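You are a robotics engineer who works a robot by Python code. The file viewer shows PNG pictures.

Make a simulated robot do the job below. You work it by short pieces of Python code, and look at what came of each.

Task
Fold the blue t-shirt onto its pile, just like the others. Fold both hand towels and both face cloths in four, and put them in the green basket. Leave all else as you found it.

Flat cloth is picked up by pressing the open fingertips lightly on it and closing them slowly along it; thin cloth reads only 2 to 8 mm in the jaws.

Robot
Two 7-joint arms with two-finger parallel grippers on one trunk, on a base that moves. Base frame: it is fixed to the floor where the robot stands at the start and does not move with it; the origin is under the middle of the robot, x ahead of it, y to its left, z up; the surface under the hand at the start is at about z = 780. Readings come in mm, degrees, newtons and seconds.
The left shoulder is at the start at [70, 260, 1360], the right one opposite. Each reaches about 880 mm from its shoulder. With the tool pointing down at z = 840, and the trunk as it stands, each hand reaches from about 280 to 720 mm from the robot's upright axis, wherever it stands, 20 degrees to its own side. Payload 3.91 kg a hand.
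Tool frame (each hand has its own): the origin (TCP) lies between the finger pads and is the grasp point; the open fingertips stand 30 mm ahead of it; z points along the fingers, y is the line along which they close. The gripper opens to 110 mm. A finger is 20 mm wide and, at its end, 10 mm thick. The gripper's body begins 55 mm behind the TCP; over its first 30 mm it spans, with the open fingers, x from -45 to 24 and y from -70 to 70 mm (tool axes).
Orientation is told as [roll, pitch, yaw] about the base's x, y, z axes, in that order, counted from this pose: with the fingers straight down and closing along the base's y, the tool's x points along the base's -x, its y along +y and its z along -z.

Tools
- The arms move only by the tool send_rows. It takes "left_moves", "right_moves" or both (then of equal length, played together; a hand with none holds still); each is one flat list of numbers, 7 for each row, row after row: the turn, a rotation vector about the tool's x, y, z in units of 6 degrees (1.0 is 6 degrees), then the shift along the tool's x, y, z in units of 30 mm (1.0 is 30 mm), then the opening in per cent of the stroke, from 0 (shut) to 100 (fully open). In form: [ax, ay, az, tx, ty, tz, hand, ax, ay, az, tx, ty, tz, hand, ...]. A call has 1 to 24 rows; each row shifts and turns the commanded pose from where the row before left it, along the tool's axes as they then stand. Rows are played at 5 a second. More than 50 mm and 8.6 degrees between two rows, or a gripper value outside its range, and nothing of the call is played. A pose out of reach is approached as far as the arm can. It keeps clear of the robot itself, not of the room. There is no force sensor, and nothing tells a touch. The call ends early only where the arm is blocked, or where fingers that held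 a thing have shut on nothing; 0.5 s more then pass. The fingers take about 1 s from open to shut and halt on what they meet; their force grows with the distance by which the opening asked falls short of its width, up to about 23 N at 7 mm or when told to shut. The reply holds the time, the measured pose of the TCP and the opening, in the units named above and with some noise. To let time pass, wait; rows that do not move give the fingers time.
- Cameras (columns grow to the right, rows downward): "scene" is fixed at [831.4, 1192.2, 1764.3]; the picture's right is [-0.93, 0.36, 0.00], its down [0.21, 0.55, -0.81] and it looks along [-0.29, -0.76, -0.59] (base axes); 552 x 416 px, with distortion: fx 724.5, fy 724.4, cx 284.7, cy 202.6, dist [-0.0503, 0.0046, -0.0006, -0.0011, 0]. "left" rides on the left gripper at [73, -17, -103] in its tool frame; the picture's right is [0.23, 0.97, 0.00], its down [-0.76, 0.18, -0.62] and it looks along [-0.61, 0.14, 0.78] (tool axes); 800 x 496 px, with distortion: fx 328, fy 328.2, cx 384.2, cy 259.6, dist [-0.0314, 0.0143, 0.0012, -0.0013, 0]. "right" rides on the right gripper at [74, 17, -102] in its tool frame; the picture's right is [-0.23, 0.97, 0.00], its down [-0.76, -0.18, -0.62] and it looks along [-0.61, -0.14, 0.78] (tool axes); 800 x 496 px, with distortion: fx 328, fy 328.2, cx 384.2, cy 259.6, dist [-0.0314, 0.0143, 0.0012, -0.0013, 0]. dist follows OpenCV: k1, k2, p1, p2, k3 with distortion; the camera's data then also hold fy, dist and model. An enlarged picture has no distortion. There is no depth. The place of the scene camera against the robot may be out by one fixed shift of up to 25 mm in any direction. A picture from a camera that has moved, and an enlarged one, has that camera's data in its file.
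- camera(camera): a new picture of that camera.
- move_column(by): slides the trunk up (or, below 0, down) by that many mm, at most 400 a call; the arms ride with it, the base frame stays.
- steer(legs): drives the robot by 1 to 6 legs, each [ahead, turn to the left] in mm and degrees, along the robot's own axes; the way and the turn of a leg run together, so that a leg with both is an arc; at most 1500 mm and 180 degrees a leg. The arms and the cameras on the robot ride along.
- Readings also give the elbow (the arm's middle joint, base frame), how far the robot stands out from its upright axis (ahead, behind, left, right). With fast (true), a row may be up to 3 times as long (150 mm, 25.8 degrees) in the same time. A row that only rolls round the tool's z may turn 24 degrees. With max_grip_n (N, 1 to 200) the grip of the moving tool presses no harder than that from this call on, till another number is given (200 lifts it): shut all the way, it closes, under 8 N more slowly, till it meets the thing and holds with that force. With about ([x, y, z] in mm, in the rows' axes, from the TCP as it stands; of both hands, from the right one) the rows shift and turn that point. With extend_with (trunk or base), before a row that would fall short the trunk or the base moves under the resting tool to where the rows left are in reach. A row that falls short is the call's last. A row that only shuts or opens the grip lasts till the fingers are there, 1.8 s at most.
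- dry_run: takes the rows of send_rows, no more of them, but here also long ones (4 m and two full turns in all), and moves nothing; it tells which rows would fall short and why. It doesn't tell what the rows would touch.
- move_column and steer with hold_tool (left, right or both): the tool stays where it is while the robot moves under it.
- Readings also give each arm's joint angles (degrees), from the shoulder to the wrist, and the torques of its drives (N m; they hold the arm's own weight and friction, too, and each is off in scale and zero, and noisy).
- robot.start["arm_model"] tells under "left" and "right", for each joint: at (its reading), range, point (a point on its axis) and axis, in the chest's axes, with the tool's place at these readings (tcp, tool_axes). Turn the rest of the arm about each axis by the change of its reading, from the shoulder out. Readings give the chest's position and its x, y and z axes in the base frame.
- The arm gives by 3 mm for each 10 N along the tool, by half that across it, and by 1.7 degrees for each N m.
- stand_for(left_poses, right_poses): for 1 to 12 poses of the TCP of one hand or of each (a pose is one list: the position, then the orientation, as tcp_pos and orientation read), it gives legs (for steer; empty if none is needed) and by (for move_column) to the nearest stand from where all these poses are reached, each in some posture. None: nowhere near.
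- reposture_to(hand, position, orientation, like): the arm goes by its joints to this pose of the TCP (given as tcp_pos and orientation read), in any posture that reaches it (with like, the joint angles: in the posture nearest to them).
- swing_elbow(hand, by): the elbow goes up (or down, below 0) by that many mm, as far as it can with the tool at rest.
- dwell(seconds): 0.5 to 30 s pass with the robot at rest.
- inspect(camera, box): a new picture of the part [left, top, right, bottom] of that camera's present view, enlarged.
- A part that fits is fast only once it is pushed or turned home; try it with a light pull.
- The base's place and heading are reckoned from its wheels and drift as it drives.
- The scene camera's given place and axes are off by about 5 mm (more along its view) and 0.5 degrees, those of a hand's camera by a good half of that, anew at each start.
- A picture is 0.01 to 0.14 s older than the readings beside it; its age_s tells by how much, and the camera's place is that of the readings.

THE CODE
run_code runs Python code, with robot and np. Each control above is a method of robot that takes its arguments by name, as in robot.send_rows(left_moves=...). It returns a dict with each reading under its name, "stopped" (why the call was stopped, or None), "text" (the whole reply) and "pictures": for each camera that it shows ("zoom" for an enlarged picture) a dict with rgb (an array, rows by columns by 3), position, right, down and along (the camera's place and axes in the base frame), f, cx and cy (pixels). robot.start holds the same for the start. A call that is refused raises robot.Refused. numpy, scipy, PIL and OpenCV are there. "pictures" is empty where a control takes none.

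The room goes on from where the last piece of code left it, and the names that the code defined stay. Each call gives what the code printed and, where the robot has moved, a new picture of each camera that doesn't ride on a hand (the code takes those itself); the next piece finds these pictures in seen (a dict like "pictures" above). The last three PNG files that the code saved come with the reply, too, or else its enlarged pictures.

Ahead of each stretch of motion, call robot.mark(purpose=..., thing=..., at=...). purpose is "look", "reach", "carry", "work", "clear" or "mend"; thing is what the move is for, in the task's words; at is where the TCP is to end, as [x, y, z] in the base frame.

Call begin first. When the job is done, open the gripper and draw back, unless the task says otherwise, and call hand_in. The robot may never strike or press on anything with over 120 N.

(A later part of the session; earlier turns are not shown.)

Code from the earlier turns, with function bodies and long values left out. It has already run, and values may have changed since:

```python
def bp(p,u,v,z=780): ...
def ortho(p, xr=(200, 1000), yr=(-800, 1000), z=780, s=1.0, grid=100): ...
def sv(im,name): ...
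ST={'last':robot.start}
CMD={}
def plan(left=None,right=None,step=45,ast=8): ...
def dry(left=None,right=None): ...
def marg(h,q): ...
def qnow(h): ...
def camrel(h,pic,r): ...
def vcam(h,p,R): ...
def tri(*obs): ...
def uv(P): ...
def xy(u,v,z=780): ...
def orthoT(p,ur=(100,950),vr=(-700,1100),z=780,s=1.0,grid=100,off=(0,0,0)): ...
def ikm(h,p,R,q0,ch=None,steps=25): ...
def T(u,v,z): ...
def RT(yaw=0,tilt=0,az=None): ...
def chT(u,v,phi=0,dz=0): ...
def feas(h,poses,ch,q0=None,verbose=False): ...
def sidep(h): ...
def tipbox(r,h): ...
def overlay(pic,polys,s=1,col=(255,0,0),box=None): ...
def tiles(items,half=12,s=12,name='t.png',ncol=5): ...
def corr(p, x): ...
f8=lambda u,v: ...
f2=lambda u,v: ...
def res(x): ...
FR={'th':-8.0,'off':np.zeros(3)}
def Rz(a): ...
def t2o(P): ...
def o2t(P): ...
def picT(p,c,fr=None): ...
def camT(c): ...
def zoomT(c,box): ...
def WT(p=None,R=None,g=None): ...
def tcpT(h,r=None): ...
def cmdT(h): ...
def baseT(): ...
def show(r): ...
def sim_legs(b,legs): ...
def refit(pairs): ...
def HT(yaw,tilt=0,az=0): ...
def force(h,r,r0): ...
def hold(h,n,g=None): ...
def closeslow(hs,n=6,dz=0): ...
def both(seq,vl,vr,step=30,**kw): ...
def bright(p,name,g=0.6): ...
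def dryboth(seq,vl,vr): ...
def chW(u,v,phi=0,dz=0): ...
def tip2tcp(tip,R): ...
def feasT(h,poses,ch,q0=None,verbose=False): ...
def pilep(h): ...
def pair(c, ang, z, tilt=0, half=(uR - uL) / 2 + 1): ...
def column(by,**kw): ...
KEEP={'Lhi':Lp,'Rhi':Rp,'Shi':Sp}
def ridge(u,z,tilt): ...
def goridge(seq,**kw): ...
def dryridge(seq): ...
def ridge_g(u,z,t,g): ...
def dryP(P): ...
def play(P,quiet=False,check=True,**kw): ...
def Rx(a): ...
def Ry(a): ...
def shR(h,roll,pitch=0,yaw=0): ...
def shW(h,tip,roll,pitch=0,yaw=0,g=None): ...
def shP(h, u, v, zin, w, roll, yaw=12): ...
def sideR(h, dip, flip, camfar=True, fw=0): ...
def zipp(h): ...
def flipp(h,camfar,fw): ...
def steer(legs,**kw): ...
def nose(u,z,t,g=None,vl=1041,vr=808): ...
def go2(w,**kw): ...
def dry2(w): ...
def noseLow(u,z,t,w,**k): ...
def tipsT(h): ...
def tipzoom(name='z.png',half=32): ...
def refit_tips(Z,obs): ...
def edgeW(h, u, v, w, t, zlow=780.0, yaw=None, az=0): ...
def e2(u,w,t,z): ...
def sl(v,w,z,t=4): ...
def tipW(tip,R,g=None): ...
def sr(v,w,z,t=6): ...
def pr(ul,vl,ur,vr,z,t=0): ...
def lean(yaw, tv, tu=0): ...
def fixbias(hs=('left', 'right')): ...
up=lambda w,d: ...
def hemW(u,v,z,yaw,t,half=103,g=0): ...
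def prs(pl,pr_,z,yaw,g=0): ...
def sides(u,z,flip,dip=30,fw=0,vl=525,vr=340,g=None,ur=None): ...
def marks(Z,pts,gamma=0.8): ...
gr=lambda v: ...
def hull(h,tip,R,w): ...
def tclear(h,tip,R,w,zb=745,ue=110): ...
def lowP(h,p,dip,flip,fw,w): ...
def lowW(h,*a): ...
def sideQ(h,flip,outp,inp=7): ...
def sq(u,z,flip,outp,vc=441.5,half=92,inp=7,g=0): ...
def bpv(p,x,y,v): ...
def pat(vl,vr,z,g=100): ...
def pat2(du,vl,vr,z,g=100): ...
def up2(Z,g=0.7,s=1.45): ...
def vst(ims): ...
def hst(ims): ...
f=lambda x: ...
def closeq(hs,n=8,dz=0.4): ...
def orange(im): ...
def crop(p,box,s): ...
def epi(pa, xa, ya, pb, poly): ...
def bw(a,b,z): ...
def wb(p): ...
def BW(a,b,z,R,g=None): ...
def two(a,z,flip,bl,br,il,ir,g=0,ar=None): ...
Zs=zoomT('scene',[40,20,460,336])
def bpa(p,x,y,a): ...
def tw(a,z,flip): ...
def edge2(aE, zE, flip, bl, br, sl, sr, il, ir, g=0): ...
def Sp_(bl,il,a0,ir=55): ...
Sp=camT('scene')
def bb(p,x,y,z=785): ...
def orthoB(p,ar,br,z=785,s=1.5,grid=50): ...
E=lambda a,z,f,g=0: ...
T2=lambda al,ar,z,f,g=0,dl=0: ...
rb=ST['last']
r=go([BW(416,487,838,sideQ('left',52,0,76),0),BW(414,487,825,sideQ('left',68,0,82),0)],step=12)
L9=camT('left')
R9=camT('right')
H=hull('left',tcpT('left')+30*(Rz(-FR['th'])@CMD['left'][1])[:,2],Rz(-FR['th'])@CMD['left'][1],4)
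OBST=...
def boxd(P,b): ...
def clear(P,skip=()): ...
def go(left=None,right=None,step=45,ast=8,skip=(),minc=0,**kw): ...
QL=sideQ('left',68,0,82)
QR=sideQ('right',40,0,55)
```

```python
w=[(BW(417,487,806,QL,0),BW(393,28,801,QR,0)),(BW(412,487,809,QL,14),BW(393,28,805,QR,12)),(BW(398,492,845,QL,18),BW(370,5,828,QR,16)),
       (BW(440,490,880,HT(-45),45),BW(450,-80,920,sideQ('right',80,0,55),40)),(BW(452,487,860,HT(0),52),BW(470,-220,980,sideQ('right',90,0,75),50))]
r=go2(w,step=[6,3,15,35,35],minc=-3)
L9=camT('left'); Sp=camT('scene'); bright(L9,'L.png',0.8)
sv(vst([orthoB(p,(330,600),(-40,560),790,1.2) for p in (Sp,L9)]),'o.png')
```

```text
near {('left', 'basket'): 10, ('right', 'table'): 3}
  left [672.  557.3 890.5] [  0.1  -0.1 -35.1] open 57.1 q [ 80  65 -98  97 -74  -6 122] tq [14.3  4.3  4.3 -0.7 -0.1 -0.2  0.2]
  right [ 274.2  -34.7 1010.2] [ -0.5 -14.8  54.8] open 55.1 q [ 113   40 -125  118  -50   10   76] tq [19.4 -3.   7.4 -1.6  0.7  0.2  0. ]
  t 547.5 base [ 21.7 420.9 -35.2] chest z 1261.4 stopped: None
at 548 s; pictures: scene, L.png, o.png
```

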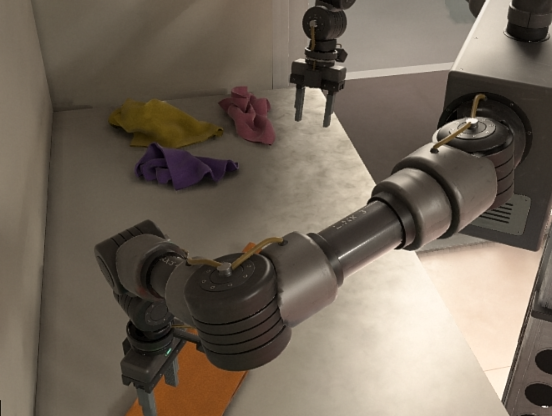

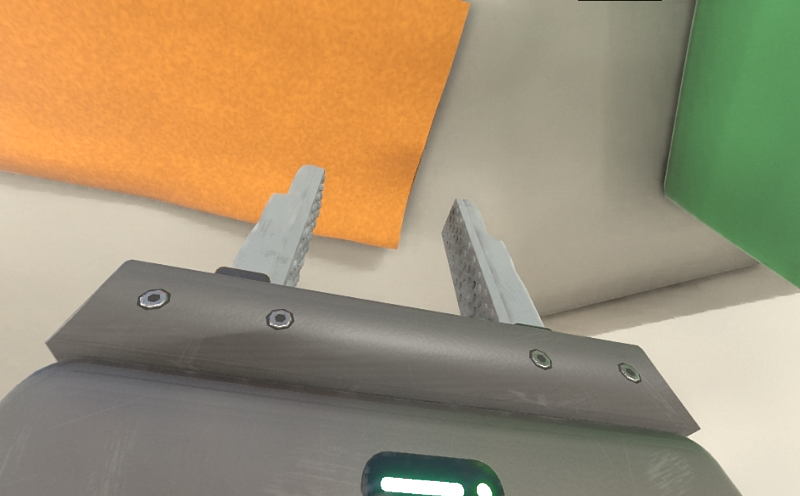

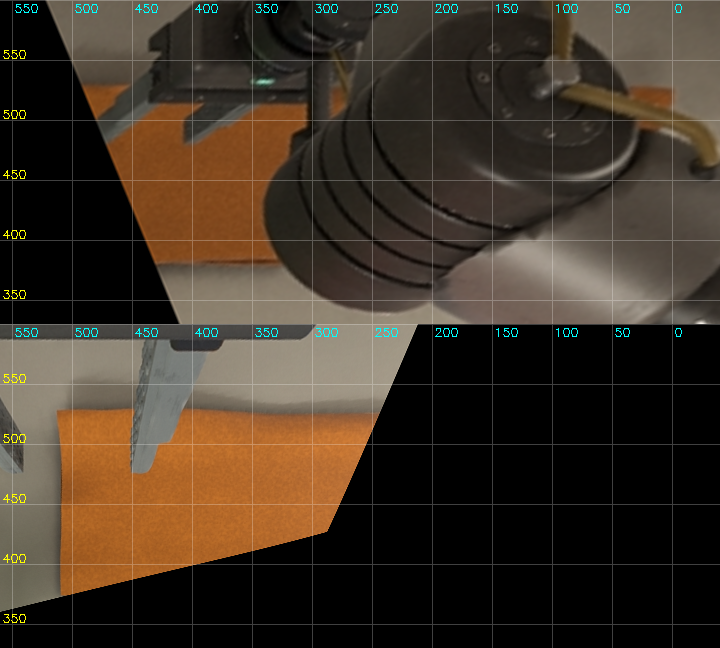

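```python
print('basket foot',bp(L9,695,0,780).round(),bp(L9,667,195,780).round())
def edgeB(h,a,b,w,t,zlow,yaw,az):
    p=bw(a,b,0);ph=baseT()[2];return edgeW(h,p[0],p[1],w,t,zlow,yaw=yaw+ph,az=az+ph)
def up(w,d): return (w[0]+np.array([0,0,d]),w[1],w[2])
robot.mark(purpose='work',thing='orange hand towel: second fold',at=t2o(bw(452,35,825)).tolist())
wl=edgeB('left',452,515,60,6,779.5,0,-90)
dry(left=[wl,BW(452,260,1030,HT(0)),BW(452,40,800,HT(0))])
dry(left=[wl,BW(452,260,1030,HT(0)),BW(452,40,800,lean(0,12))])
r=go([up(wl,14)],step=22,quiet=True); r0=r
r=go([wl],step=5); print(force('left',r,r0))
r=closeq(('left',),9,0.5)
Z1=zoomT('left',[220,40,560,310]); bright(Z1,'ZL.png',0.9)
```

```text
basket foot [663. 730. 780.] [782. 732. 780.]
left hand would fall short: row 3 (row 3: joint 5, 7 at its end (1 is at the shoulder); short by 296.0 mm and 0.0 degrees; another posture of the arm reaches the last pose; with extend_with the robot looks for a place from which the rows are in reach)
left hand would fall short: row 3 (row 3: joint 5, 7 at its end (1 is at the shoulder); short by 312.0 mm and 11.0 degrees; another posture of the arm reaches the last pose; with extend_with the robot looks for a place from which the rows are in reach)
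  left [672.6 558.8 814.6] [ -5.9   0.  -35.2] open 60.2 q [  71   63 -100   87  -60   -2  113] tq [14.1  7.5  3.7 -0.8  0.2 -0.1  0.2]
  right [ 273.9  -35.  1010.1] [ -0.5 -14.8  54.8] open 55.1 q [ 113   40 -125  118  -50   10   76] tq [18.9 -2.8  7.5 -1.8  0.8  0.2 -0.1]
  t 549.5 base [ 21.7 420.9 -35.2] chest z 1261.6 stopped: None
[ 1.   0.  -1.7]
  left [672.9 558.3 816.2] [ -6.3  -0.1 -35.2] open 18.4 q [  71   63 -100   87  -60   -2  113] tq [13.1  8.1  3.4 -1.  -0.2 -0.4  0.2]
  right [ 273.5  -35.2 1010.1] [ -0.5 -14.8  54.8] open 55.1 q [ 113   40 -125  118  -50   10   76] tq [18.9 -3.   7.2 -1.8  0.7  0.2 -0.1]
  t 553.1 base [ 21.7 420.9 -35.2] chest z 1261.6 stopped: None
at 553 s; pictures: scene, ZL.png
```

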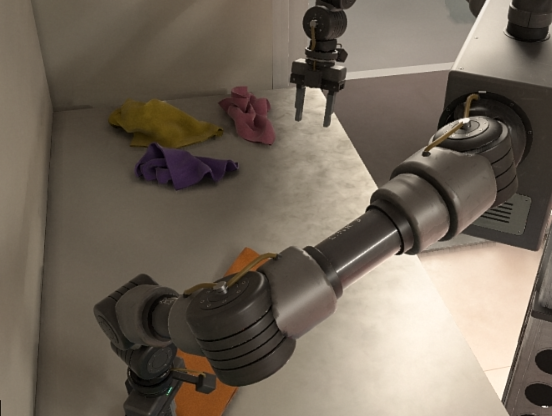

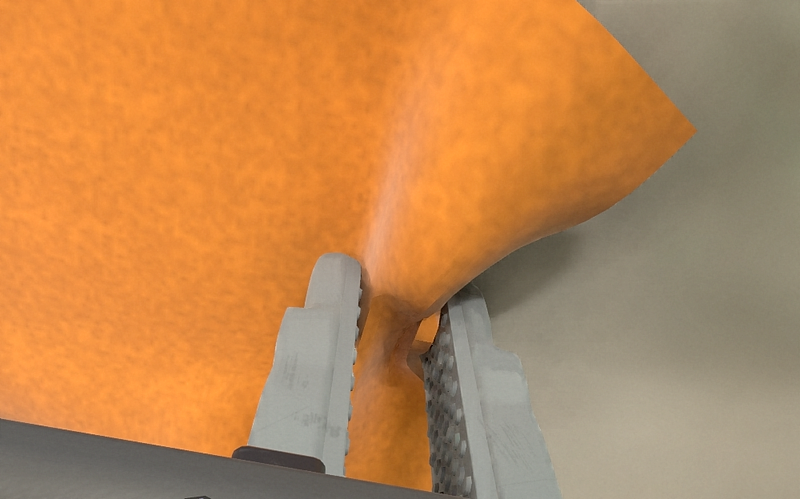

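```python
print(robot.start['arm_model']['left']['range'])
def test(h,ws,step=45):
    P=plan(**{h:ws},step=step) if h=='left' else plan(None,ws,step)
    ok,t=dryP(P);return 'ok' if ok else t[:130]
for yaw,tu in ((0,0),(0,12),(0,25),(-12,0),(-12,12),(-20,10)):
    ws=[BW(452,470,830,lean(yaw/2,0,tu/2)),BW(452,270,1010,lean(yaw,0,tu)),BW(452,140,930,lean(yaw,0,tu)),BW(452,45,805,lean(yaw,5,tu))]
    print(yaw,tu,test('left',ws))
```

```text
[[-66.0, 170.0], [-23.0, 147.0], [-147.0, 147.0], [2.0, 144.0], [-84.0, 84.0], [-115.0, 115.0], [-172.0, 172.0]]
0 0 left hand would fall short: row 9, 10, 11, 12, 13, 14, 15, 16 (row 9: joint 5, 7 at its end (1 is at the shoulder); short by 10.0 
0 12 left hand would fall short: row 8, 9, 10, 11, 12, 13, 14, 15, 16 (row 8: joint 5, 7 at its end (1 is at the shoulder); short by 33
0 25 left hand would fall short: row 7, 8, 9, 10, 11, 12, 13, 14, 15, 16 (row 7: joint 7 at its end (1 is at the shoulder); short by 20
-12 0 ok
-12 12 left hand would fall short: row 10, 11, 12, 13, 14, 15, 16 (row 10: joint 5, 7 at its end (1 is at the shoulder); short by 28.0 mm
-20 10 ok
at 553 s; pictures: scene
```

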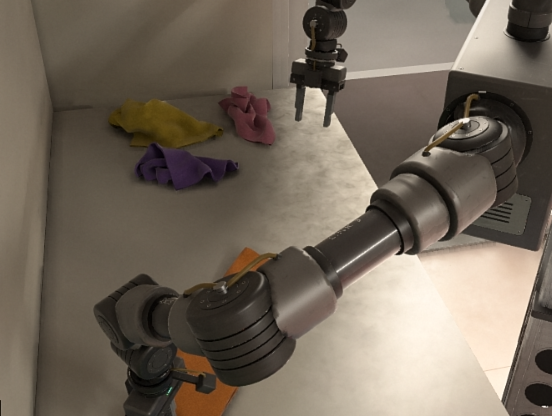

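```python
ws=[BW(452,478,810,lean(0,-3,0),0),BW(452,390,915,lean(-7,0,0)),BW(452,275,1000,lean(-12,0,0)),BW(452,165,930,lean(-10,3,0)),BW(452,90,850,lean(-3,8,0)),BW(452,72,812,lean(0,12,0))]
print(test('left',ws))
r=go(ws,step=[14,28,30,28,22,12])
L9=camT('left'); bright(L9,'L.png',0.9)
Zs=zoomT('scene',[130,190,400,393]); sv(up2(Zs,0.8,1.2),'ZS.png')
```

```text
left hand would fall short: row 13, 14, 15, 16 (row 13: joint 5, 7 at its end (1 is at the shoulder); short by 13.0 mm and 1.0 deg
Traceback (most recent call last):
  File "code197", line 4, in <module>
    r=go(ws,step=[14,28,30,28,22,12])
  File "code193", line 20, in go
    return play(P,**kw)
  File "code55", line 11, in play
    if not ok: raise RuntimeError('not played: '+t)
               ^^^^^^^^^^^^^^^^^^^^^^^^^^^^^^^^^^^^
RuntimeError: not played: left hand would fall short: row 17, 18, 19, 20, 21, 22, 23, 24 (row 17: joint 5, 7 at its end (1 is at the shoulder); short by 19.0 mm and 2.0 degrees; another posture of the arm reaches the last pose; with extend_with the robot looks for a place from which the rows are in reach)
at 553 s; pictures: scene
```

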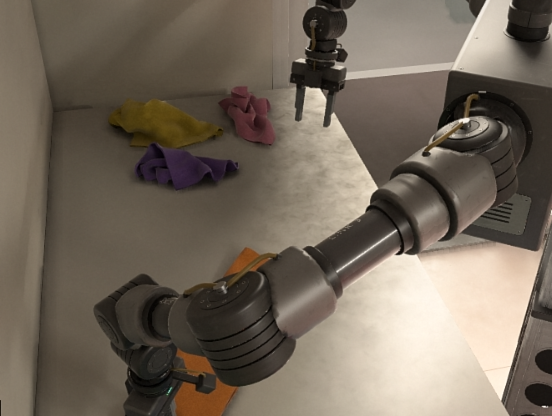

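```python
for y,tv,tu in ((-14,5,0),(-12,5,0),(-10,0,-5),(-6,0,-10),(0,0,-15),(-6,8,-10),(-8,8,-6)):
    ws=[BW(452,478,810,lean(0,-3,0),0),BW(452,390,915,lean(-7,0,0)),BW(452,275,1000,lean(-14,0,tu/2)),BW(452,165,930,lean(min(y,-8)-3,tv/2,tu)),BW(452,90,850,lean(y-2,tv,tu)),BW(452,72,812,lean(y,tv,tu))]
    print(y,tv,tu,test('left',ws))
```

```text
-14 5 0 ok
-12 5 0 ok
-10 0 -5 ok
-6 0 -10 ok
0 0 -15 ok
-6 8 -10 ok
-8 8 -6 ok
at 553 s; pictures: scene
```

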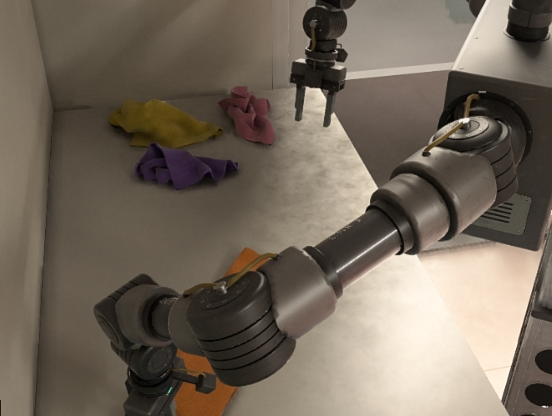

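```python
y,tv,tu=-7,8,-8
ws=[BW(452,478,810,lean(0,-3,0),0),BW(452,390,915,lean(-7,0,0)),BW(452,275,1000,lean(-14,0,tu/2)),BW(452,165,930,lean(-11,tv/2,tu)),BW(452,92,852,lean(y-2,tv,tu)),BW(452,74,815,lean(y,tv,tu))]
r=go(ws,step=[14,28,30,28,22,12])
L9=camT('left'); bright(L9,'L.png',0.9)
Zs=zoomT('scene',[130,190,400,393]); sv(up2(Zs,0.8,1.2),'ZS.png')
```

```text
left [435.3 213.7 845.9] [  6.9   8.9 -42.3] open 10.2 q [  86    0 -119   86  -69    6  168] tq [19.4  0.1  3.8 -1.4 -0.2 -0.1  0.2]
  right [ 273.8  -35.2 1010.1] [ -0.5 -14.8  54.8] open 55.1 q [ 112   40 -125  118  -50    9   76] tq [18.3 -2.8  7.8 -1.6  0.7  0.2  0.1]
  t 559.8 base [ 21.7 420.9 -35.2] chest z 1263.4 stopped: None
at 560 s; pictures: scene, L.png, ZS.png
```

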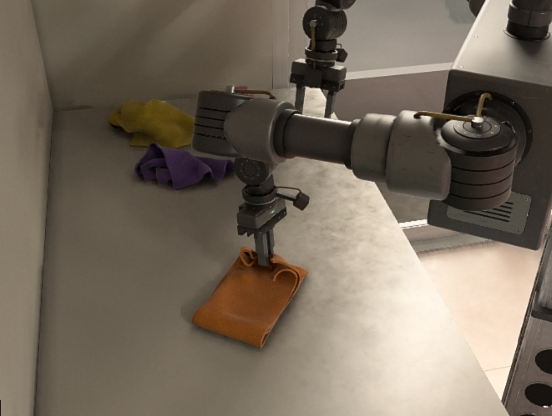

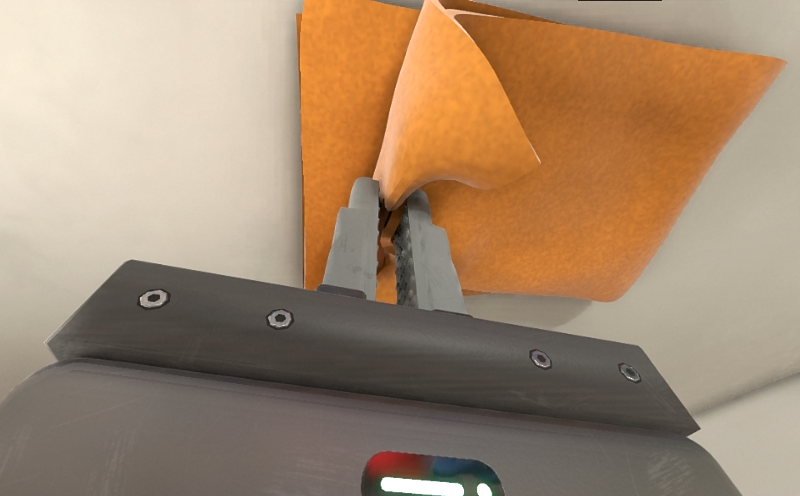

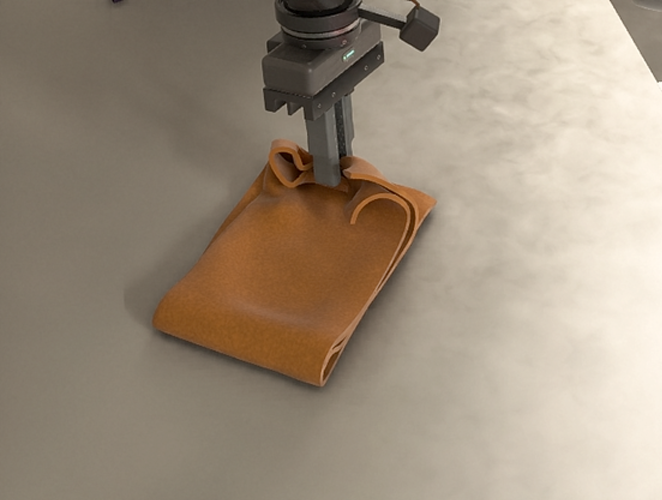

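```python
robot.mark(purpose='clear',thing='orange hand towel',at=t2o(bw(452,120,900)).tolist())
r=go([BW(452,72,819,lean(-7,6,-8),40),BW(452,70,835,lean(-10,3,-8),70),BW(452,75,885,lean(-25,0,-4),70)],step=[2,8,25])
L9=camT('left'); bright(L9,'L.png',0.9)
Zs=zoomT('scene',[160,220,360,370]); sv(up2(Zs,0.8,1.2),'ZS.png')
```

```text
left [436.1 219.  916.8] [ -1.6   3.4 -60.3] open 76.8 q [  95    8 -115  102  -65    3  158] tq [18.9  0.8  3.9 -1.7  0.  -0.2  0.2]
  right [ 273.6  -35.2 1010. ] [ -0.5 -14.8  54.8] open 55.1 q [ 112   40 -125  118  -50    9   76] tq [19.3 -2.8  7.6 -2.   0.7  0.2  0. ]
  t 562.1 base [ 21.7 420.9 -35.2] chest z 1264.4 stopped: None
at 562 s; pictures: scene, L.png, ZS.png
```

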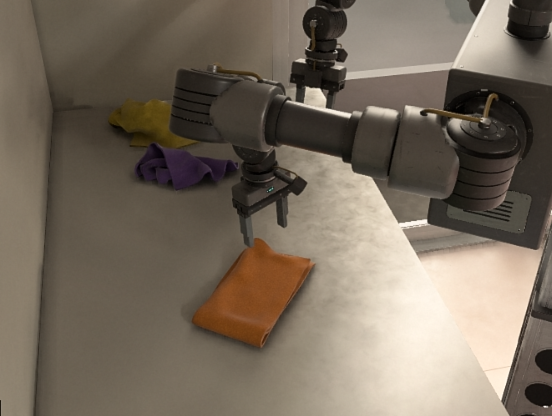

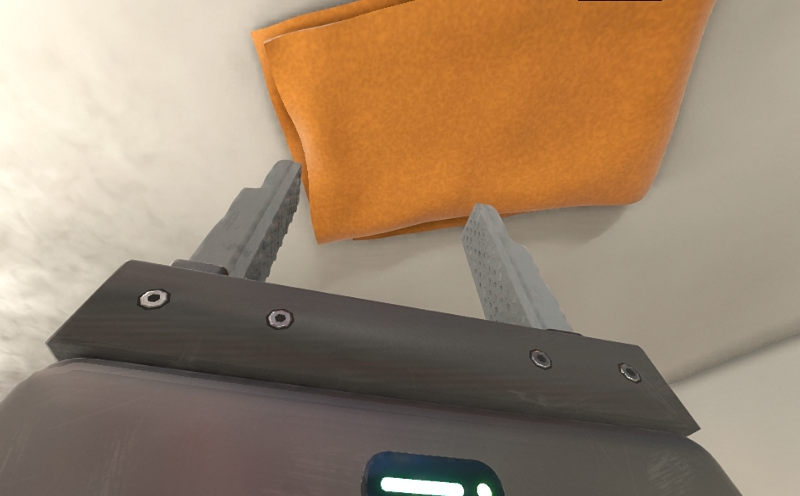

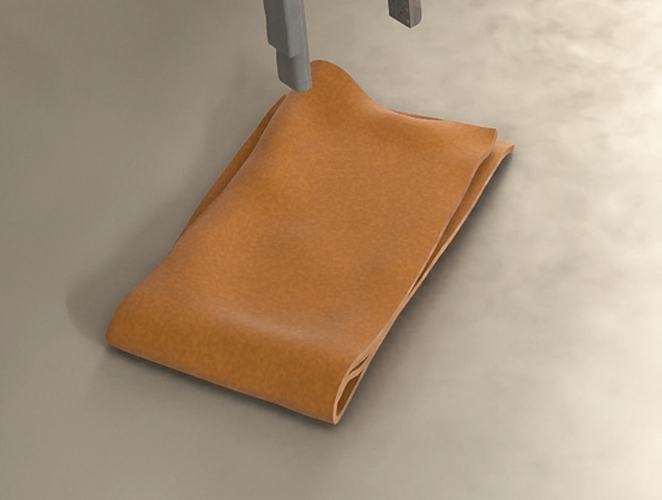

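```python
KEEP['Lor']=L9;KEEP['Sor']=Zs
print('fold',wb(bp(Zs,107/1.2,345/1.2,790)).round(),wb(bp(Zs,336/1.2,423/1.2,788)).round(), wb(tri((Zs,107/1.2,330/1.2),(L9,645,200))[0]).round())
print('fold L cam',bb(L9,714,0,803),bb(L9,680,110,803),bb(L9,648,195,803),'end',bb(L9,252,33,790),bb(L9,265,42,800),bb(L9,318,243,812))
sv(vst([hst([up2(KEEP[k],0.8,0.7) for k in ks]) for ks in (('Lp2','Rp2'),('Lo','Ro'),('Rpile','Lhi'))]),'z.png')
```

```text
fold [524. 263. 790.] [380. 266. 788.] [529. 255. 794.]
fold L cam [411. 257. 803.] [465. 256. 803.] [521. 251. 803.] end [375.   7. 790.] [381.  16. 800.] [511.   8. 812.]
at 562 s; pictures: z.png
```

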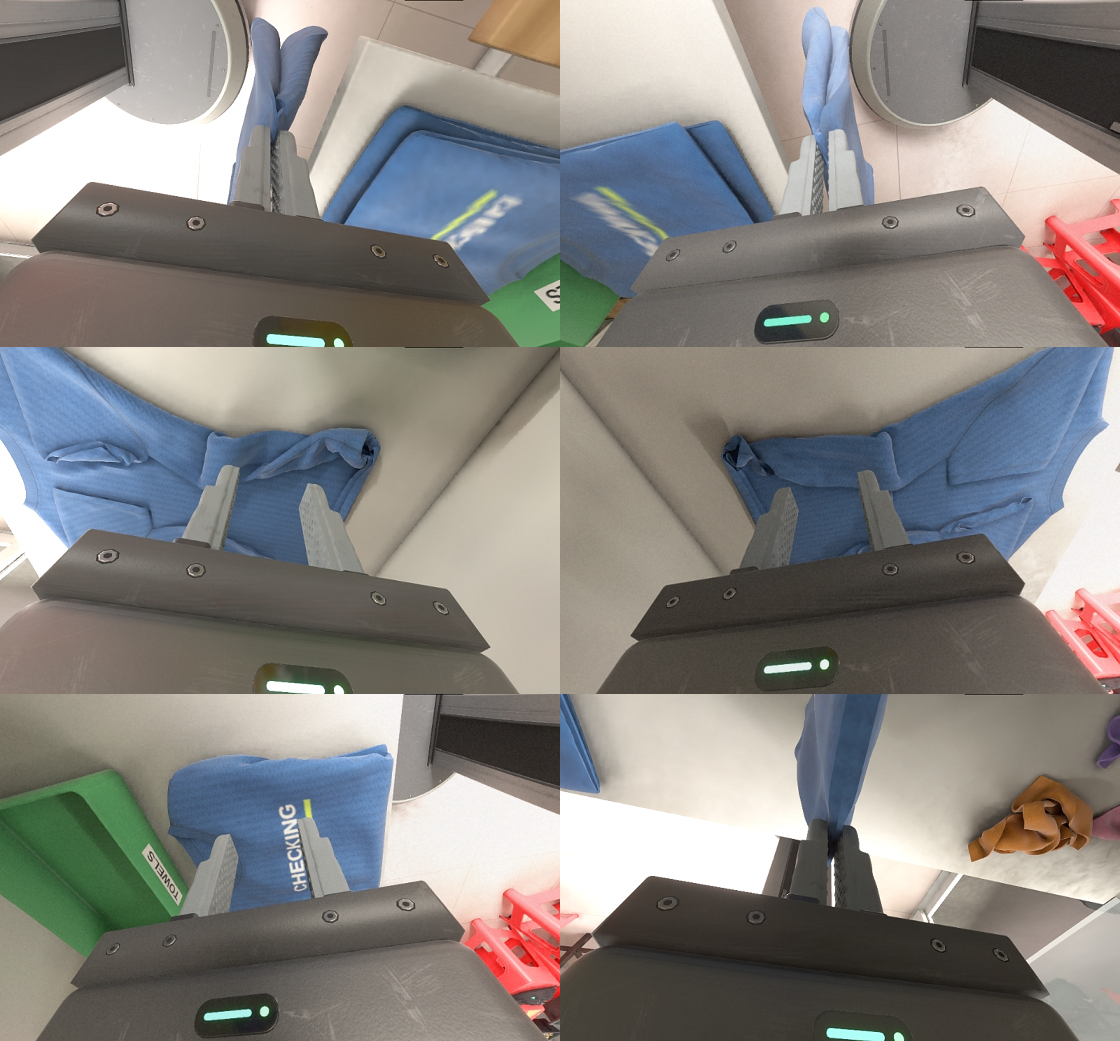

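```python
Ld,Rd=KEEP['Ldone'],KEEP['Rdone']
sv(hst([orthoB(Ld,(0,1),(0,1))*0,ortho(Ld,(480,900),(700,1150),876,1.1,50),ortho(Rd,(480,900),(700,1150),876,1.1,50)]),'o1.png')
sv(hst([ortho(Ld,(480,900),(700,1150),784,1.1,50),ortho(Rd,(480,900),(700,1150),784,1.1,50)]),'o2.png')
```

```text
at 562 s; pictures: o1.png, o2.png
```

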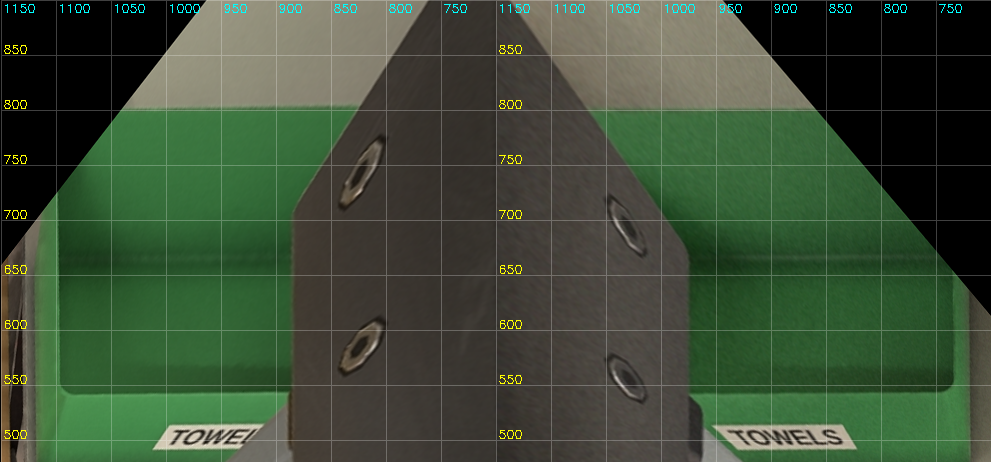

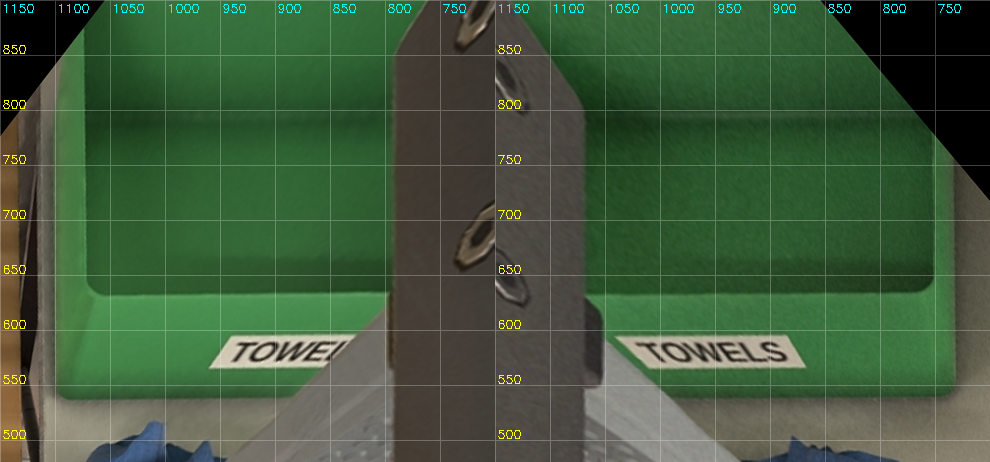

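```python
wl=edgeB('left',452,268,84,11,780,0,-90)
def place_path(u,v0,v1,zf,yaw=0,tv=(0,0),hang=225):
    s=np.sign(v1-v0)
    return [tipW([u,v0-10*s,zf+hang+55],lean(yaw,tv[0])),tipW([u,v0+8*s,zf+hang+2],lean(yaw,tv[0])),tipW([u,v0+45*s,zf+hang-18],lean(yaw,tv[0])),tipW([u,(v0+v1)/2+25*s,zf+hang/2+10],lean(yaw,sum(tv)/2)),tipW([u,v1,zf+45],lean(yaw,tv[1])),tipW([u,v1,zf+20],lean(yaw,tv[1]))]
pre=[up(wl,60),wl,BW(452,130,1040,HT(-14)),BW(430,450,1130,HT(0))]
print(test('left',pre+place_path(670,790,1015,784),90))
print(test('left',pre+place_path(670,790,1015,784,tv=(5,10)),90))
```

```text
left hand would fall short: row 14, 15, 16, 17, 18, 19, 20, 21, 22, 23, 24 (row 14: joint 3, 5 at its end (1 is at the shoulder); 
left hand would fall short: row 14, 15, 16, 17, 18, 19, 20, 21, 22, 23, 24 (row 14: joint 3, 5 at its end (1 is at the shoulder);
at 562 s; pictures: scene
```

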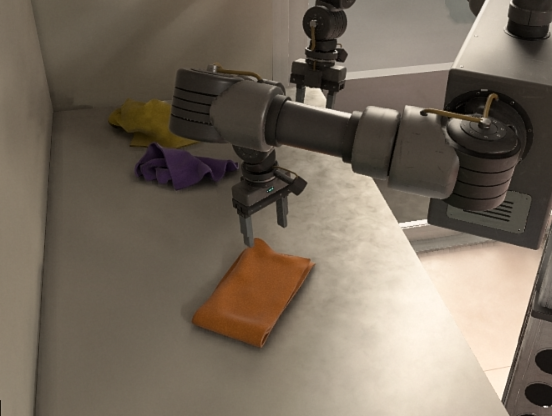

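```python
def follow(h,poses,ch,q0,n=3):
    q=np.array(q0,float);out=[];prev=None
    for p,R in poses:
        seq=[(p,R)] if prev is None else [(prev[0]+(p-prev[0])*k/n,R if k==n else prev[1]@rodr_v(rotv(prev[1].T@R)*k/n)) for k in range(1,n+1)]
        m=99
        for pp,RR in seq:
            q,e=ikm(h,pp,RR,q,ch,steps=6);m=min(m,marg(h,q) if e<1 else -e)
        out.append(round(m));prev=(p,R)
    return out,q.round()
from scipy.spatial.transform import Rotation as Rot
rotv=lambda R:Rot.from_matrix(R).as_rotvec(); rodr_v=lambda v:Rot.from_rotvec(v).as_matrix()
def toT(w): return (o2t(w[0]),Rz(-FR['th'])@w[1])
qL=ST['last']['left_joint angles']
for ph in (-35,-20,-8,5):
  for cz in (1264,1330):
    for tv in ((0,0),(10,10)):
        ps=[(tip2tcp([560,560,1060],HT(-20)),HT(-20))]+[toT(w) for w in place_path(665,790,1010,784,tv=tv)]
        print(ph,cz,tv,*follow('left',ps,chW(22,421,ph,cz-1360),qL))
```

```text
-35 1264 (0, 0) [5, -86, -78, -57, -40, 4, -34] [-66.  99. -15.  55. -13.  44. 125.]
-35 1264 (10, 10) [5, -86, -77, -57, -40, 27, 30] [ 47.  86. -96.  52. -49.  15. 101.]
-35 1330 (0, 0) [5, -44, -35, 4, 41, 31, 28] [  36.   73. -111.   30.  -22.   44.  116.]
-35 1330 (10, 10) [5, -43, -33, -12, 4, 30, 38] [  38.   76. -100.   40.  -38.   23.  106.]
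-20 1264 (0, 0) [9, 5, 5, 8, 10, 18, 23] [  72.   59. -124.   27.  -52.   37.   94.]
-20 1264 (10, 10) [9, 3, 4, 6, 7, 16, 24] [  74.   63. -115.   40.  -58.   13.   96.]
-20 1330 (0, 0) [10, 9, 10, 13, 17, 15, 9] [  58.   52. -138.   15.  -25.   52.  119.]
-20 1330 (10, 10) [10, 7, 8, 10, 14, 23, 22] [  62.   53. -123.   24.  -45.   28.  102.]
-8 1264 (0, 0) [15, 11, 12, 14, 15, -1, -6] [  73.   38. -147.   14.  -38.   55.  111.]
-8 1264 (10, 10) [15, 8, 9, 11, 12, 15, 8] [  75.   36. -139.   19.  -51.   36.  103.]
-8 1330 (0, 0) [16, 15, 16, 18, 19, -177, -189] [  52.   28. -146.    2.  -44.   74.  105.]
-8 1330 (10, 10) [16, 12, 12, 14, 16, -5, -40] [  78.   41. -147.   43.  -31.   25.  123.]
5 1264 (0, 0) [23, 12, 13, 14, -2, -384, -358] [  82.   27. -147.   35.  -28.   48.  125.]
5 1264 (10, 10) [23, 10, 10, 12, 8, -97, -254] [  68.   12. -147.    6.  -59.   59.   95.]
5 1330 (0, 0) [22, 16, 16, 17, -27, -96, -874] [  98.   46. -147.   68.  -15.   24.  139.]
5 1330 (10, 10) [22, 12, 13, 14, -5, -133, -586] [ 96.  12.   3.   2.  44. -18. -65.]
at 562 s; pictures: none, as the robot has not moved
```

```python
robot.mark(purpose='reach',thing='folded orange hand towel',at=t2o(bw(452,228,820)).tolist())
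wl=edgeB('left',452,269,84,11,780.5,-2,-92)
r=go([up(wl,65),up(wl,14)],step=[40,22],quiet=True); r0=r
r=go([wl],step=5); print(force('left',r,r0))
Z0=zoomT('left',[120,0,680,310]); bright(Z0,'ZL0.png',0.9)
r=closeq(('left',),10,0.5)
Z1=zoomT('left',[120,0,680,310]); bright(Z1,'ZL.png',0.9)
Zs=zoomT('scene',[160,220,360,370]); sv(up2(Zs,0.8,1.2),'ZS.png')
```

```text
left [524.5 351.1 820.8] [-11.   -0.1 -37.2] open 84.7 q [  83   37 -119  106  -48   -9  152] tq [17.9  1.6  3.9 -0.2  0.2 -0.   0.2]
  right [ 274.   -35.1 1010. ] [ -0.5 -14.8  54.8] open 55.1 q [ 113   40 -125  118  -50   10   76] tq [18.7 -2.9  7.2 -1.9  0.7  0.2  0. ]
  t 565.3 base [ 21.7 420.9 -35.2] chest z 1261.2 stopped: None
[ 1.1  0.5 -0.9]
  left [524.8 350.6 823.4] [-11.4  -0.1 -37.4] open 15.6 q [  83   38 -119  106  -49   -9  152] tq [15.6  2.3  2.8 -0.6 -0.3 -0.3  0.2]
  right [ 273.5  -35.1 1010.1] [ -0.5 -14.8  54.8] open 55.1 q [ 113   40 -125  118  -50   10   76] tq [18.9 -2.6  7.3 -1.6  0.6  0.2  0. ]
  t 569.6 base [ 21.7 420.9 -35.2] chest z 1261.2 stopped: None
  err left [ 0.  -1.2  3. ]
at 570 s; pictures: scene, ZL0.png, ZL.png, ZS.png
```

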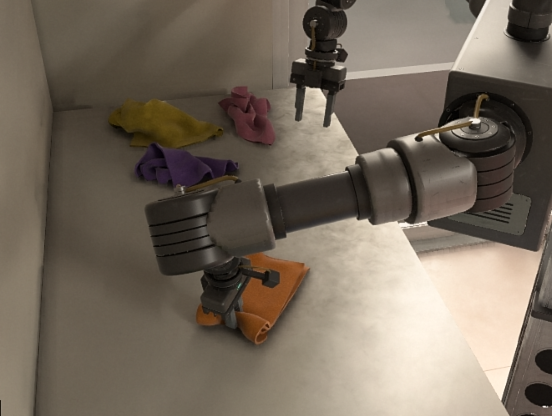

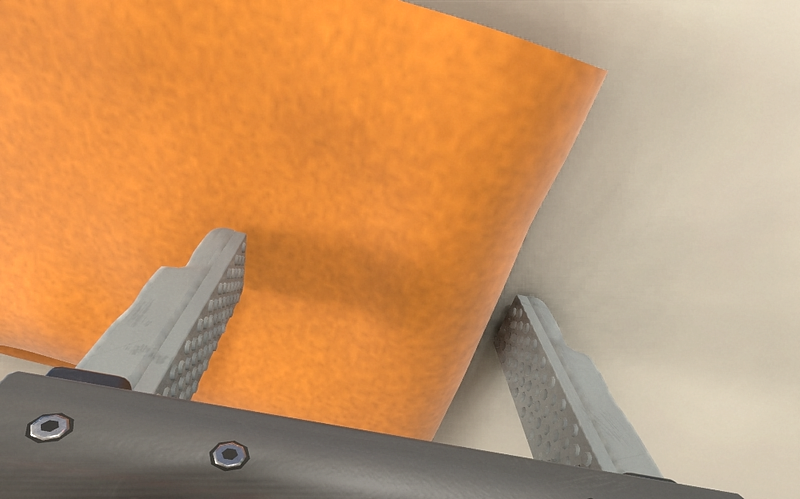

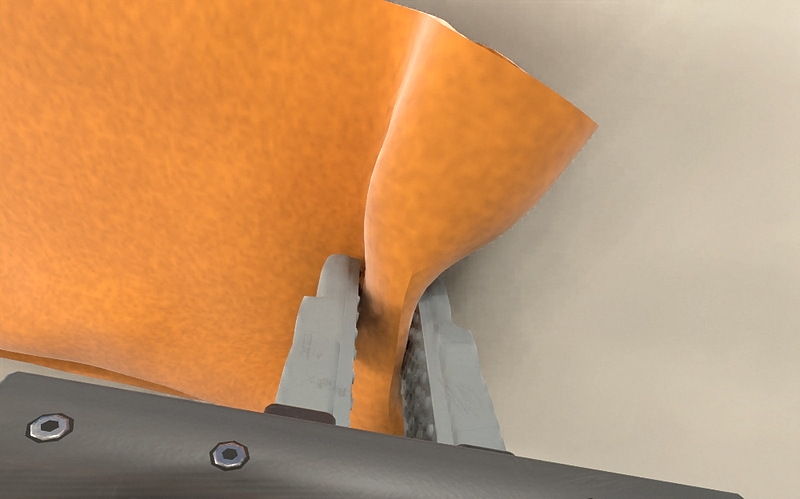

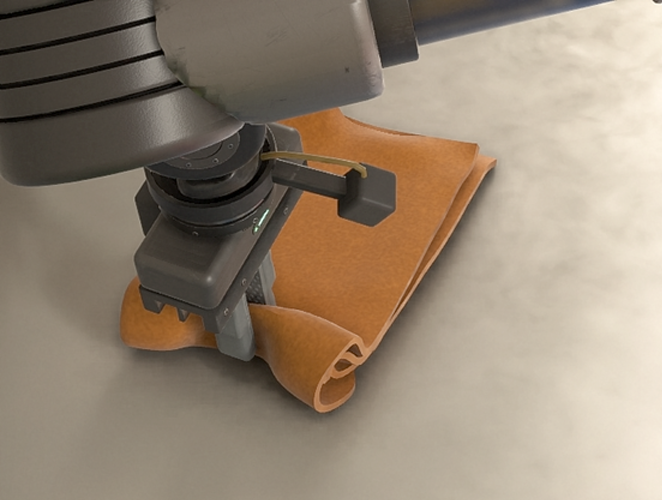

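```python
robot.mark(purpose='carry',thing='folded orange hand towel',at=t2o(bw(452,260,1110)).tolist())
r=go([BW(452,222,830,lean(-2,-7),0),BW(452,205,940,lean(-6,-2)),BW(445,260,1085,lean(-10,0))],step=[14,26,30])
L9=camT('left'); bright(L9,'L.png',0.9)
Zs=zoomT('scene',[130,170,400,373]); sv(up2(Zs,0.8,1.2),'ZS.png')
```

```text
left [ 535.6  375.9 1115.6] [ -0.3  -0.1 -44.9] open 13.6 q [ 125   38 -115  124  -73   21  163] tq [15.8 -5.2  4.1 -4.  -0.1 -0.3  0.2]
  right [ 274.1  -35.1 1010. ] [ -0.5 -14.8  54.8] open 55.1 q [ 113   40 -125  118  -50   10   76] tq [19.4 -2.9  7.8 -1.6  0.7  0.2  0. ]
  t 573.0 base [ 21.7 420.9 -35.2] chest z 1261.4 stopped: None
at 575 s; pictures: scene, L.png, ZS.png
```

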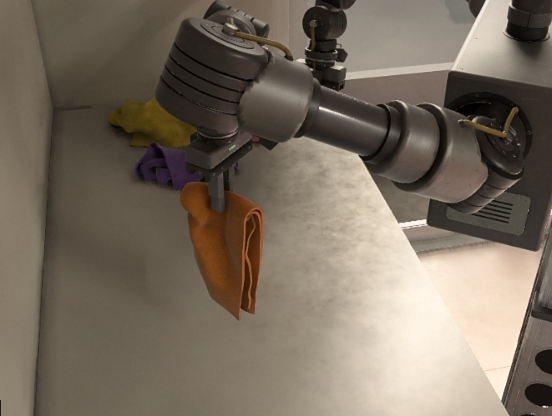

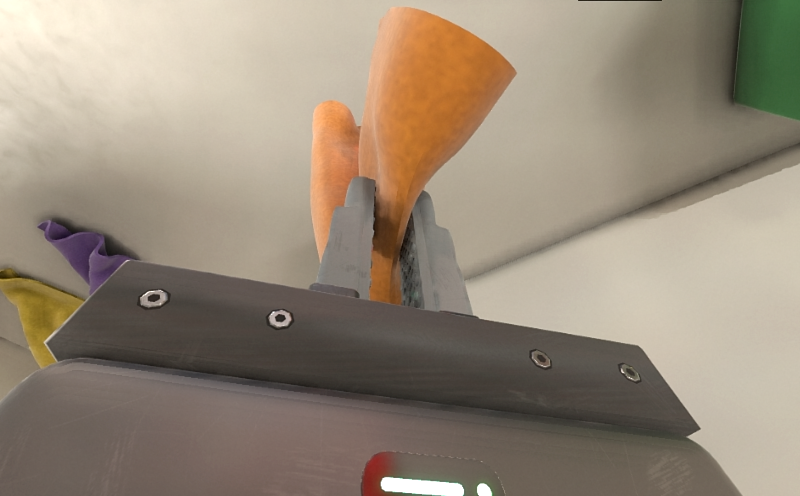

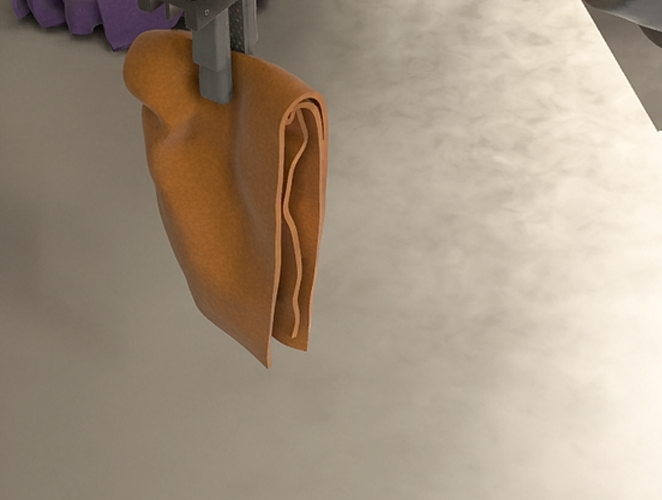

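```python
robot.mark(purpose='carry',thing='folded orange hand towel into the green basket',at=t2o([668,1010,835]).tolist())
r=steer([[0,15]])
def place2(u,v0,v1,zf,hang,yaw=0,tv=(0,0),ztop=None):
    s=np.sign(v1-v0);ztop=ztop or 876+hang+35
    return [tipW([u,v0,ztop],lean(yaw,tv[0]),0),tipW([u,v0,zf+hang+18],lean(yaw,tv[0])),tipW([u,v0+30*s,zf+hang-6],lean(yaw,tv[0])),tipW([u,v0+75*s,zf+hang-38],lean(yaw,tv[0])),
            tipW([u,v1-35*s,zf+75],lean(yaw,sum(tv)/2)),tipW([u,v1+2*s,zf+42],lean(yaw,tv[1])),tipW([u,v1,zf+22],lean(yaw,tv[1]))]
PL=place2(668,785,1010,784,215,0,(0,-6))
print(test('left',[tipW([560,620,1125],HT(-15))]+PL,60))
r=go([tipW([560,620,1125],HT(-15),0)]+PL[:1],step=[30,26])
L9=camT('left'); bright(L9,'L.png',0.9)
sv(ortho(L9,(500,850),(650,1150),876,1.5,50),'o.png')
```

```text
left [ 529.8  512.8 1115.7] [  0.1   0.2 -29.9] open 13.6 q [ 125   37 -115  123  -73   21  163] tq [15.9 -4.7  4.  -4.1 -0.1 -0.2  0.3]
  right [ 386.2   47.2 1009.7] [ -0.5 -14.8  70.1] open 55.1 q [ 113   40 -125  118  -50   10   76] tq [18.2 -3.1  7.8 -2.   0.8  0.2 -0. ]
  t 577.2 base [ 24.  423.9 -19.9] chest z 1261.4 stopped: None
ok
  left [ 667.8  785.6 1155.8] [ 0.1  0.1 -0.1] open 13.3 q [ 139   55 -142   83  -85   26  127] tq [ 14.6 -16.1   4.   -4.   -0.3  -0.3   0.3]
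  right [ 386.3   47.6 1009.8] [ -0.5 -14.8  70.2] open 55.1 q [ 113   40 -124  118  -50   10   76] tq [19.6 -3.8  7.7 -1.8  0.8  0.2  0. ]
  t 581.4 base [ 24.  423.9 -19.9] chest z 1260.9 stopped: None
at 582 s; pictures: scene, L.png, o.png
```

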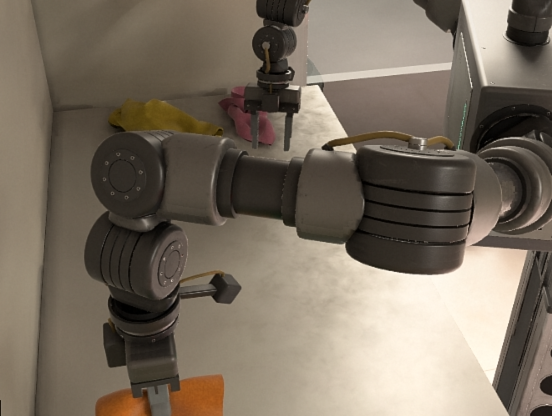

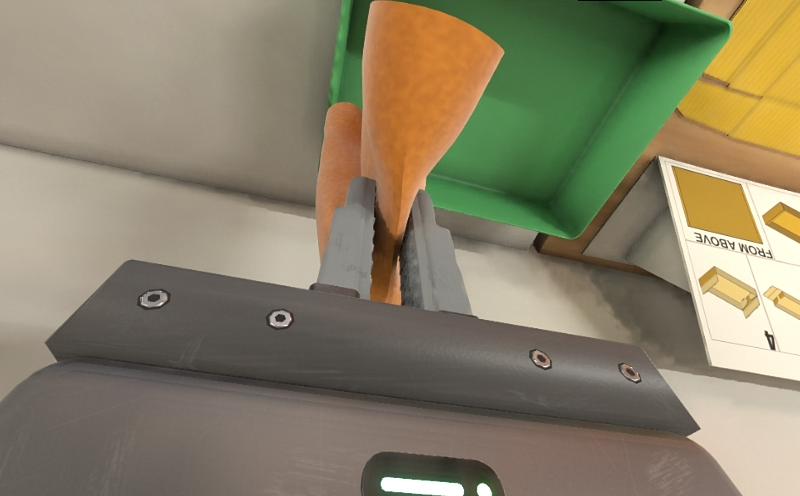

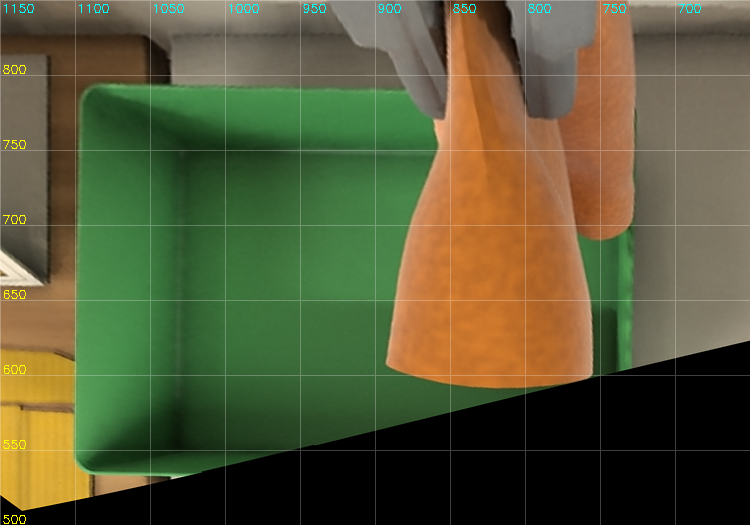

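```python
OBST['basket']=((530,800),(722,1105),(780,880))
PL=place2(664,808,1015,784,215,0,(0,-6))
r=go([tipW([664,808,1100],HT(0),0)]+PL[1:],step=[15,24,14,18,22,16,8],skip=('basket',))
L9=camT('left'); bright(L9,'L.png',0.9)
```

```text
left [ 664.  1019.3  837. ] [-5.9  0.1  0.2] open 13.3 q [  69   57 -134   19  -44   55   99] tq [13.4 10.2 -0.2 -5.8 -0.  -0.   0.2]
  right [ 386.    47.5 1009.9] [ -0.5 -14.8  70.2] open 55.1 q [ 113   40 -124  118  -50   10   76] tq [18.4 -3.1  8.1 -2.2  0.7  0.3 -0. ]
  t 591.3 base [ 24.  423.9 -19.9] chest z 1260.7 stopped: None
at 591 s; pictures: scene, L.png
```

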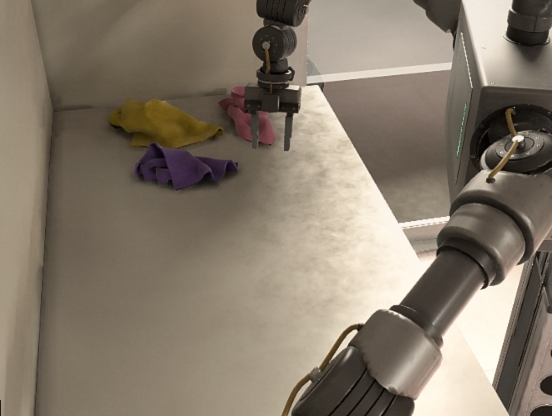

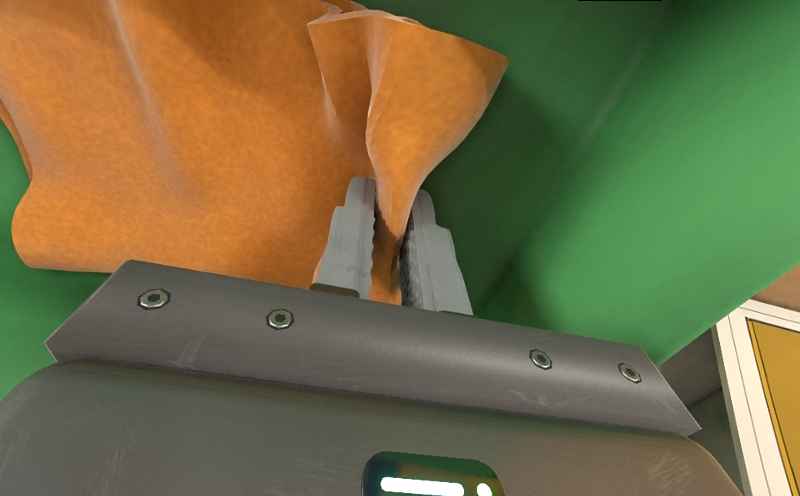

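```python
robot.mark(purpose='clear',thing='folded orange hand towel',at=t2o([640,900,1010]).tolist())
r=go([tipW([664,1024,812],lean(0,-5),40),tipW([664,1026,825],lean(0,-4),62),tipW([660,1010,900],lean(0,0),62),tipW([640,900,985],lean(-5,0),62)],step=[3,7,30,35],skip=('basket',))
L9=camT('left'); bright(L9,'L.png',0.9)
sv(ortho(L9,(520,820),(700,1120),805,2,50),'o.png')
```

```text
left [ 639.3  900.4 1014.3] [ 0.2  0.2 -4.7] open 68.3 q [ 118   75 -126   78  -84    8  107] tq [ 12.  -13.9   4.2  -2.3  -0.1  -0.2   0.2]
  right [ 385.9   47.4 1009.4] [ -0.5 -14.8  70.2] open 55.1 q [ 113   40 -124  118  -50   10   76] tq [19.6 -3.   7.7 -1.5  0.7  0.4  0. ]
  t 594.6 base [ 24.  423.9 -19.9] chest z 1260.1 stopped: None
at 595 s; pictures: scene, L.png, o.png
```

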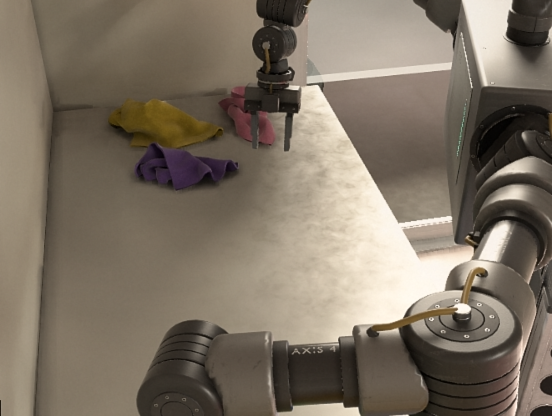

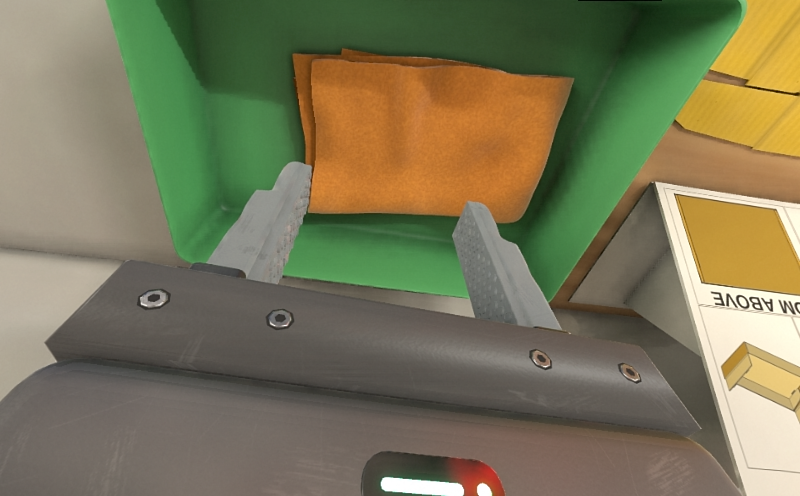

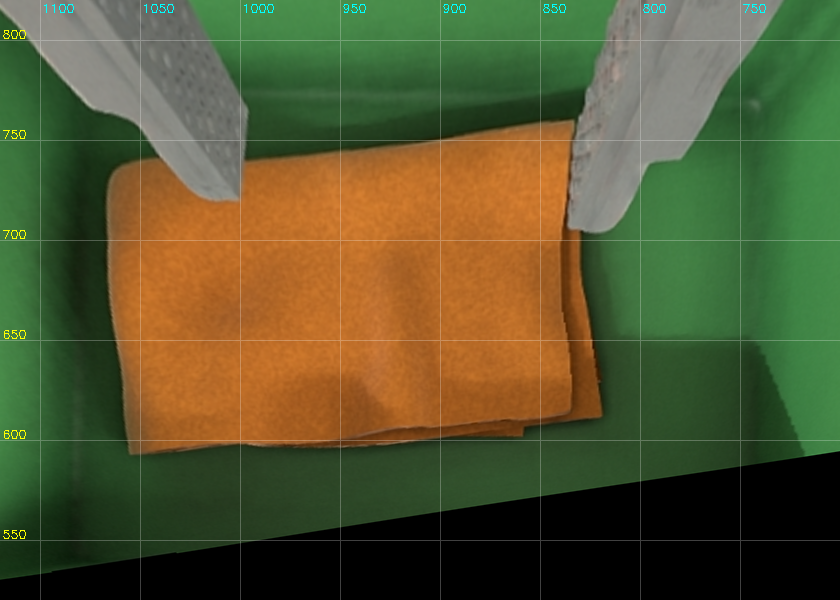

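```python
KEEP['Lbask1']=L9
Zc=KEEP['Zye']
print([bp(Zc,x,y-417,z).round() for x,y,z in ((510,640,810),(522,662,795),(518,680,781),(487,678,781),(470,672,795),(410,605,825))])
robot.mark(purpose='reach',thing='yellow hand towel corner',at=t2o([440,-345,815]).tolist())
wl=[tipW([580,680,1010],HT(-60),70),BW(500,260,1010,sideQ('left',90,0,50),70)]
wr=[tipW([410,-150,950],HT(90,8,-55),55),tipW([432,-335,865],HT(120,15,-55),55)]
r=go(wl,wr,step=[45,40])
R9=camT('right'); bright(R9,'R.png',0.75)
```

```text
[array([ 440., -347.,  810.]), array([ 434., -344.,  795.]), array([ 437., -346.,  781.]), array([ 455., -353.,  781.]), array([ 467., -339.,  795.]), array([ 498., -378.,  825.])]
  left [ 588.8  517.3 1032.9] [   0.3  -40.2 -110.2] open 77.2 q [ 105   58 -118  106  -41   30   56] tq [16.  -3.7  5.  -1.4  1.1 -0.   0.3]
  right [ 427.8 -328.1  895.3] [ -1.4  14.9 120.2] open 61.2 q [  90   43 -125   52  -51   10  -34] tq [23.4  0.6  5.1 -3.5  0.5 -0.2  0.1]
  t 598.3 base [ 24.  423.9 -19.9] chest z 1262.3 stopped: None
at 598 s; pictures: scene, R.png
```

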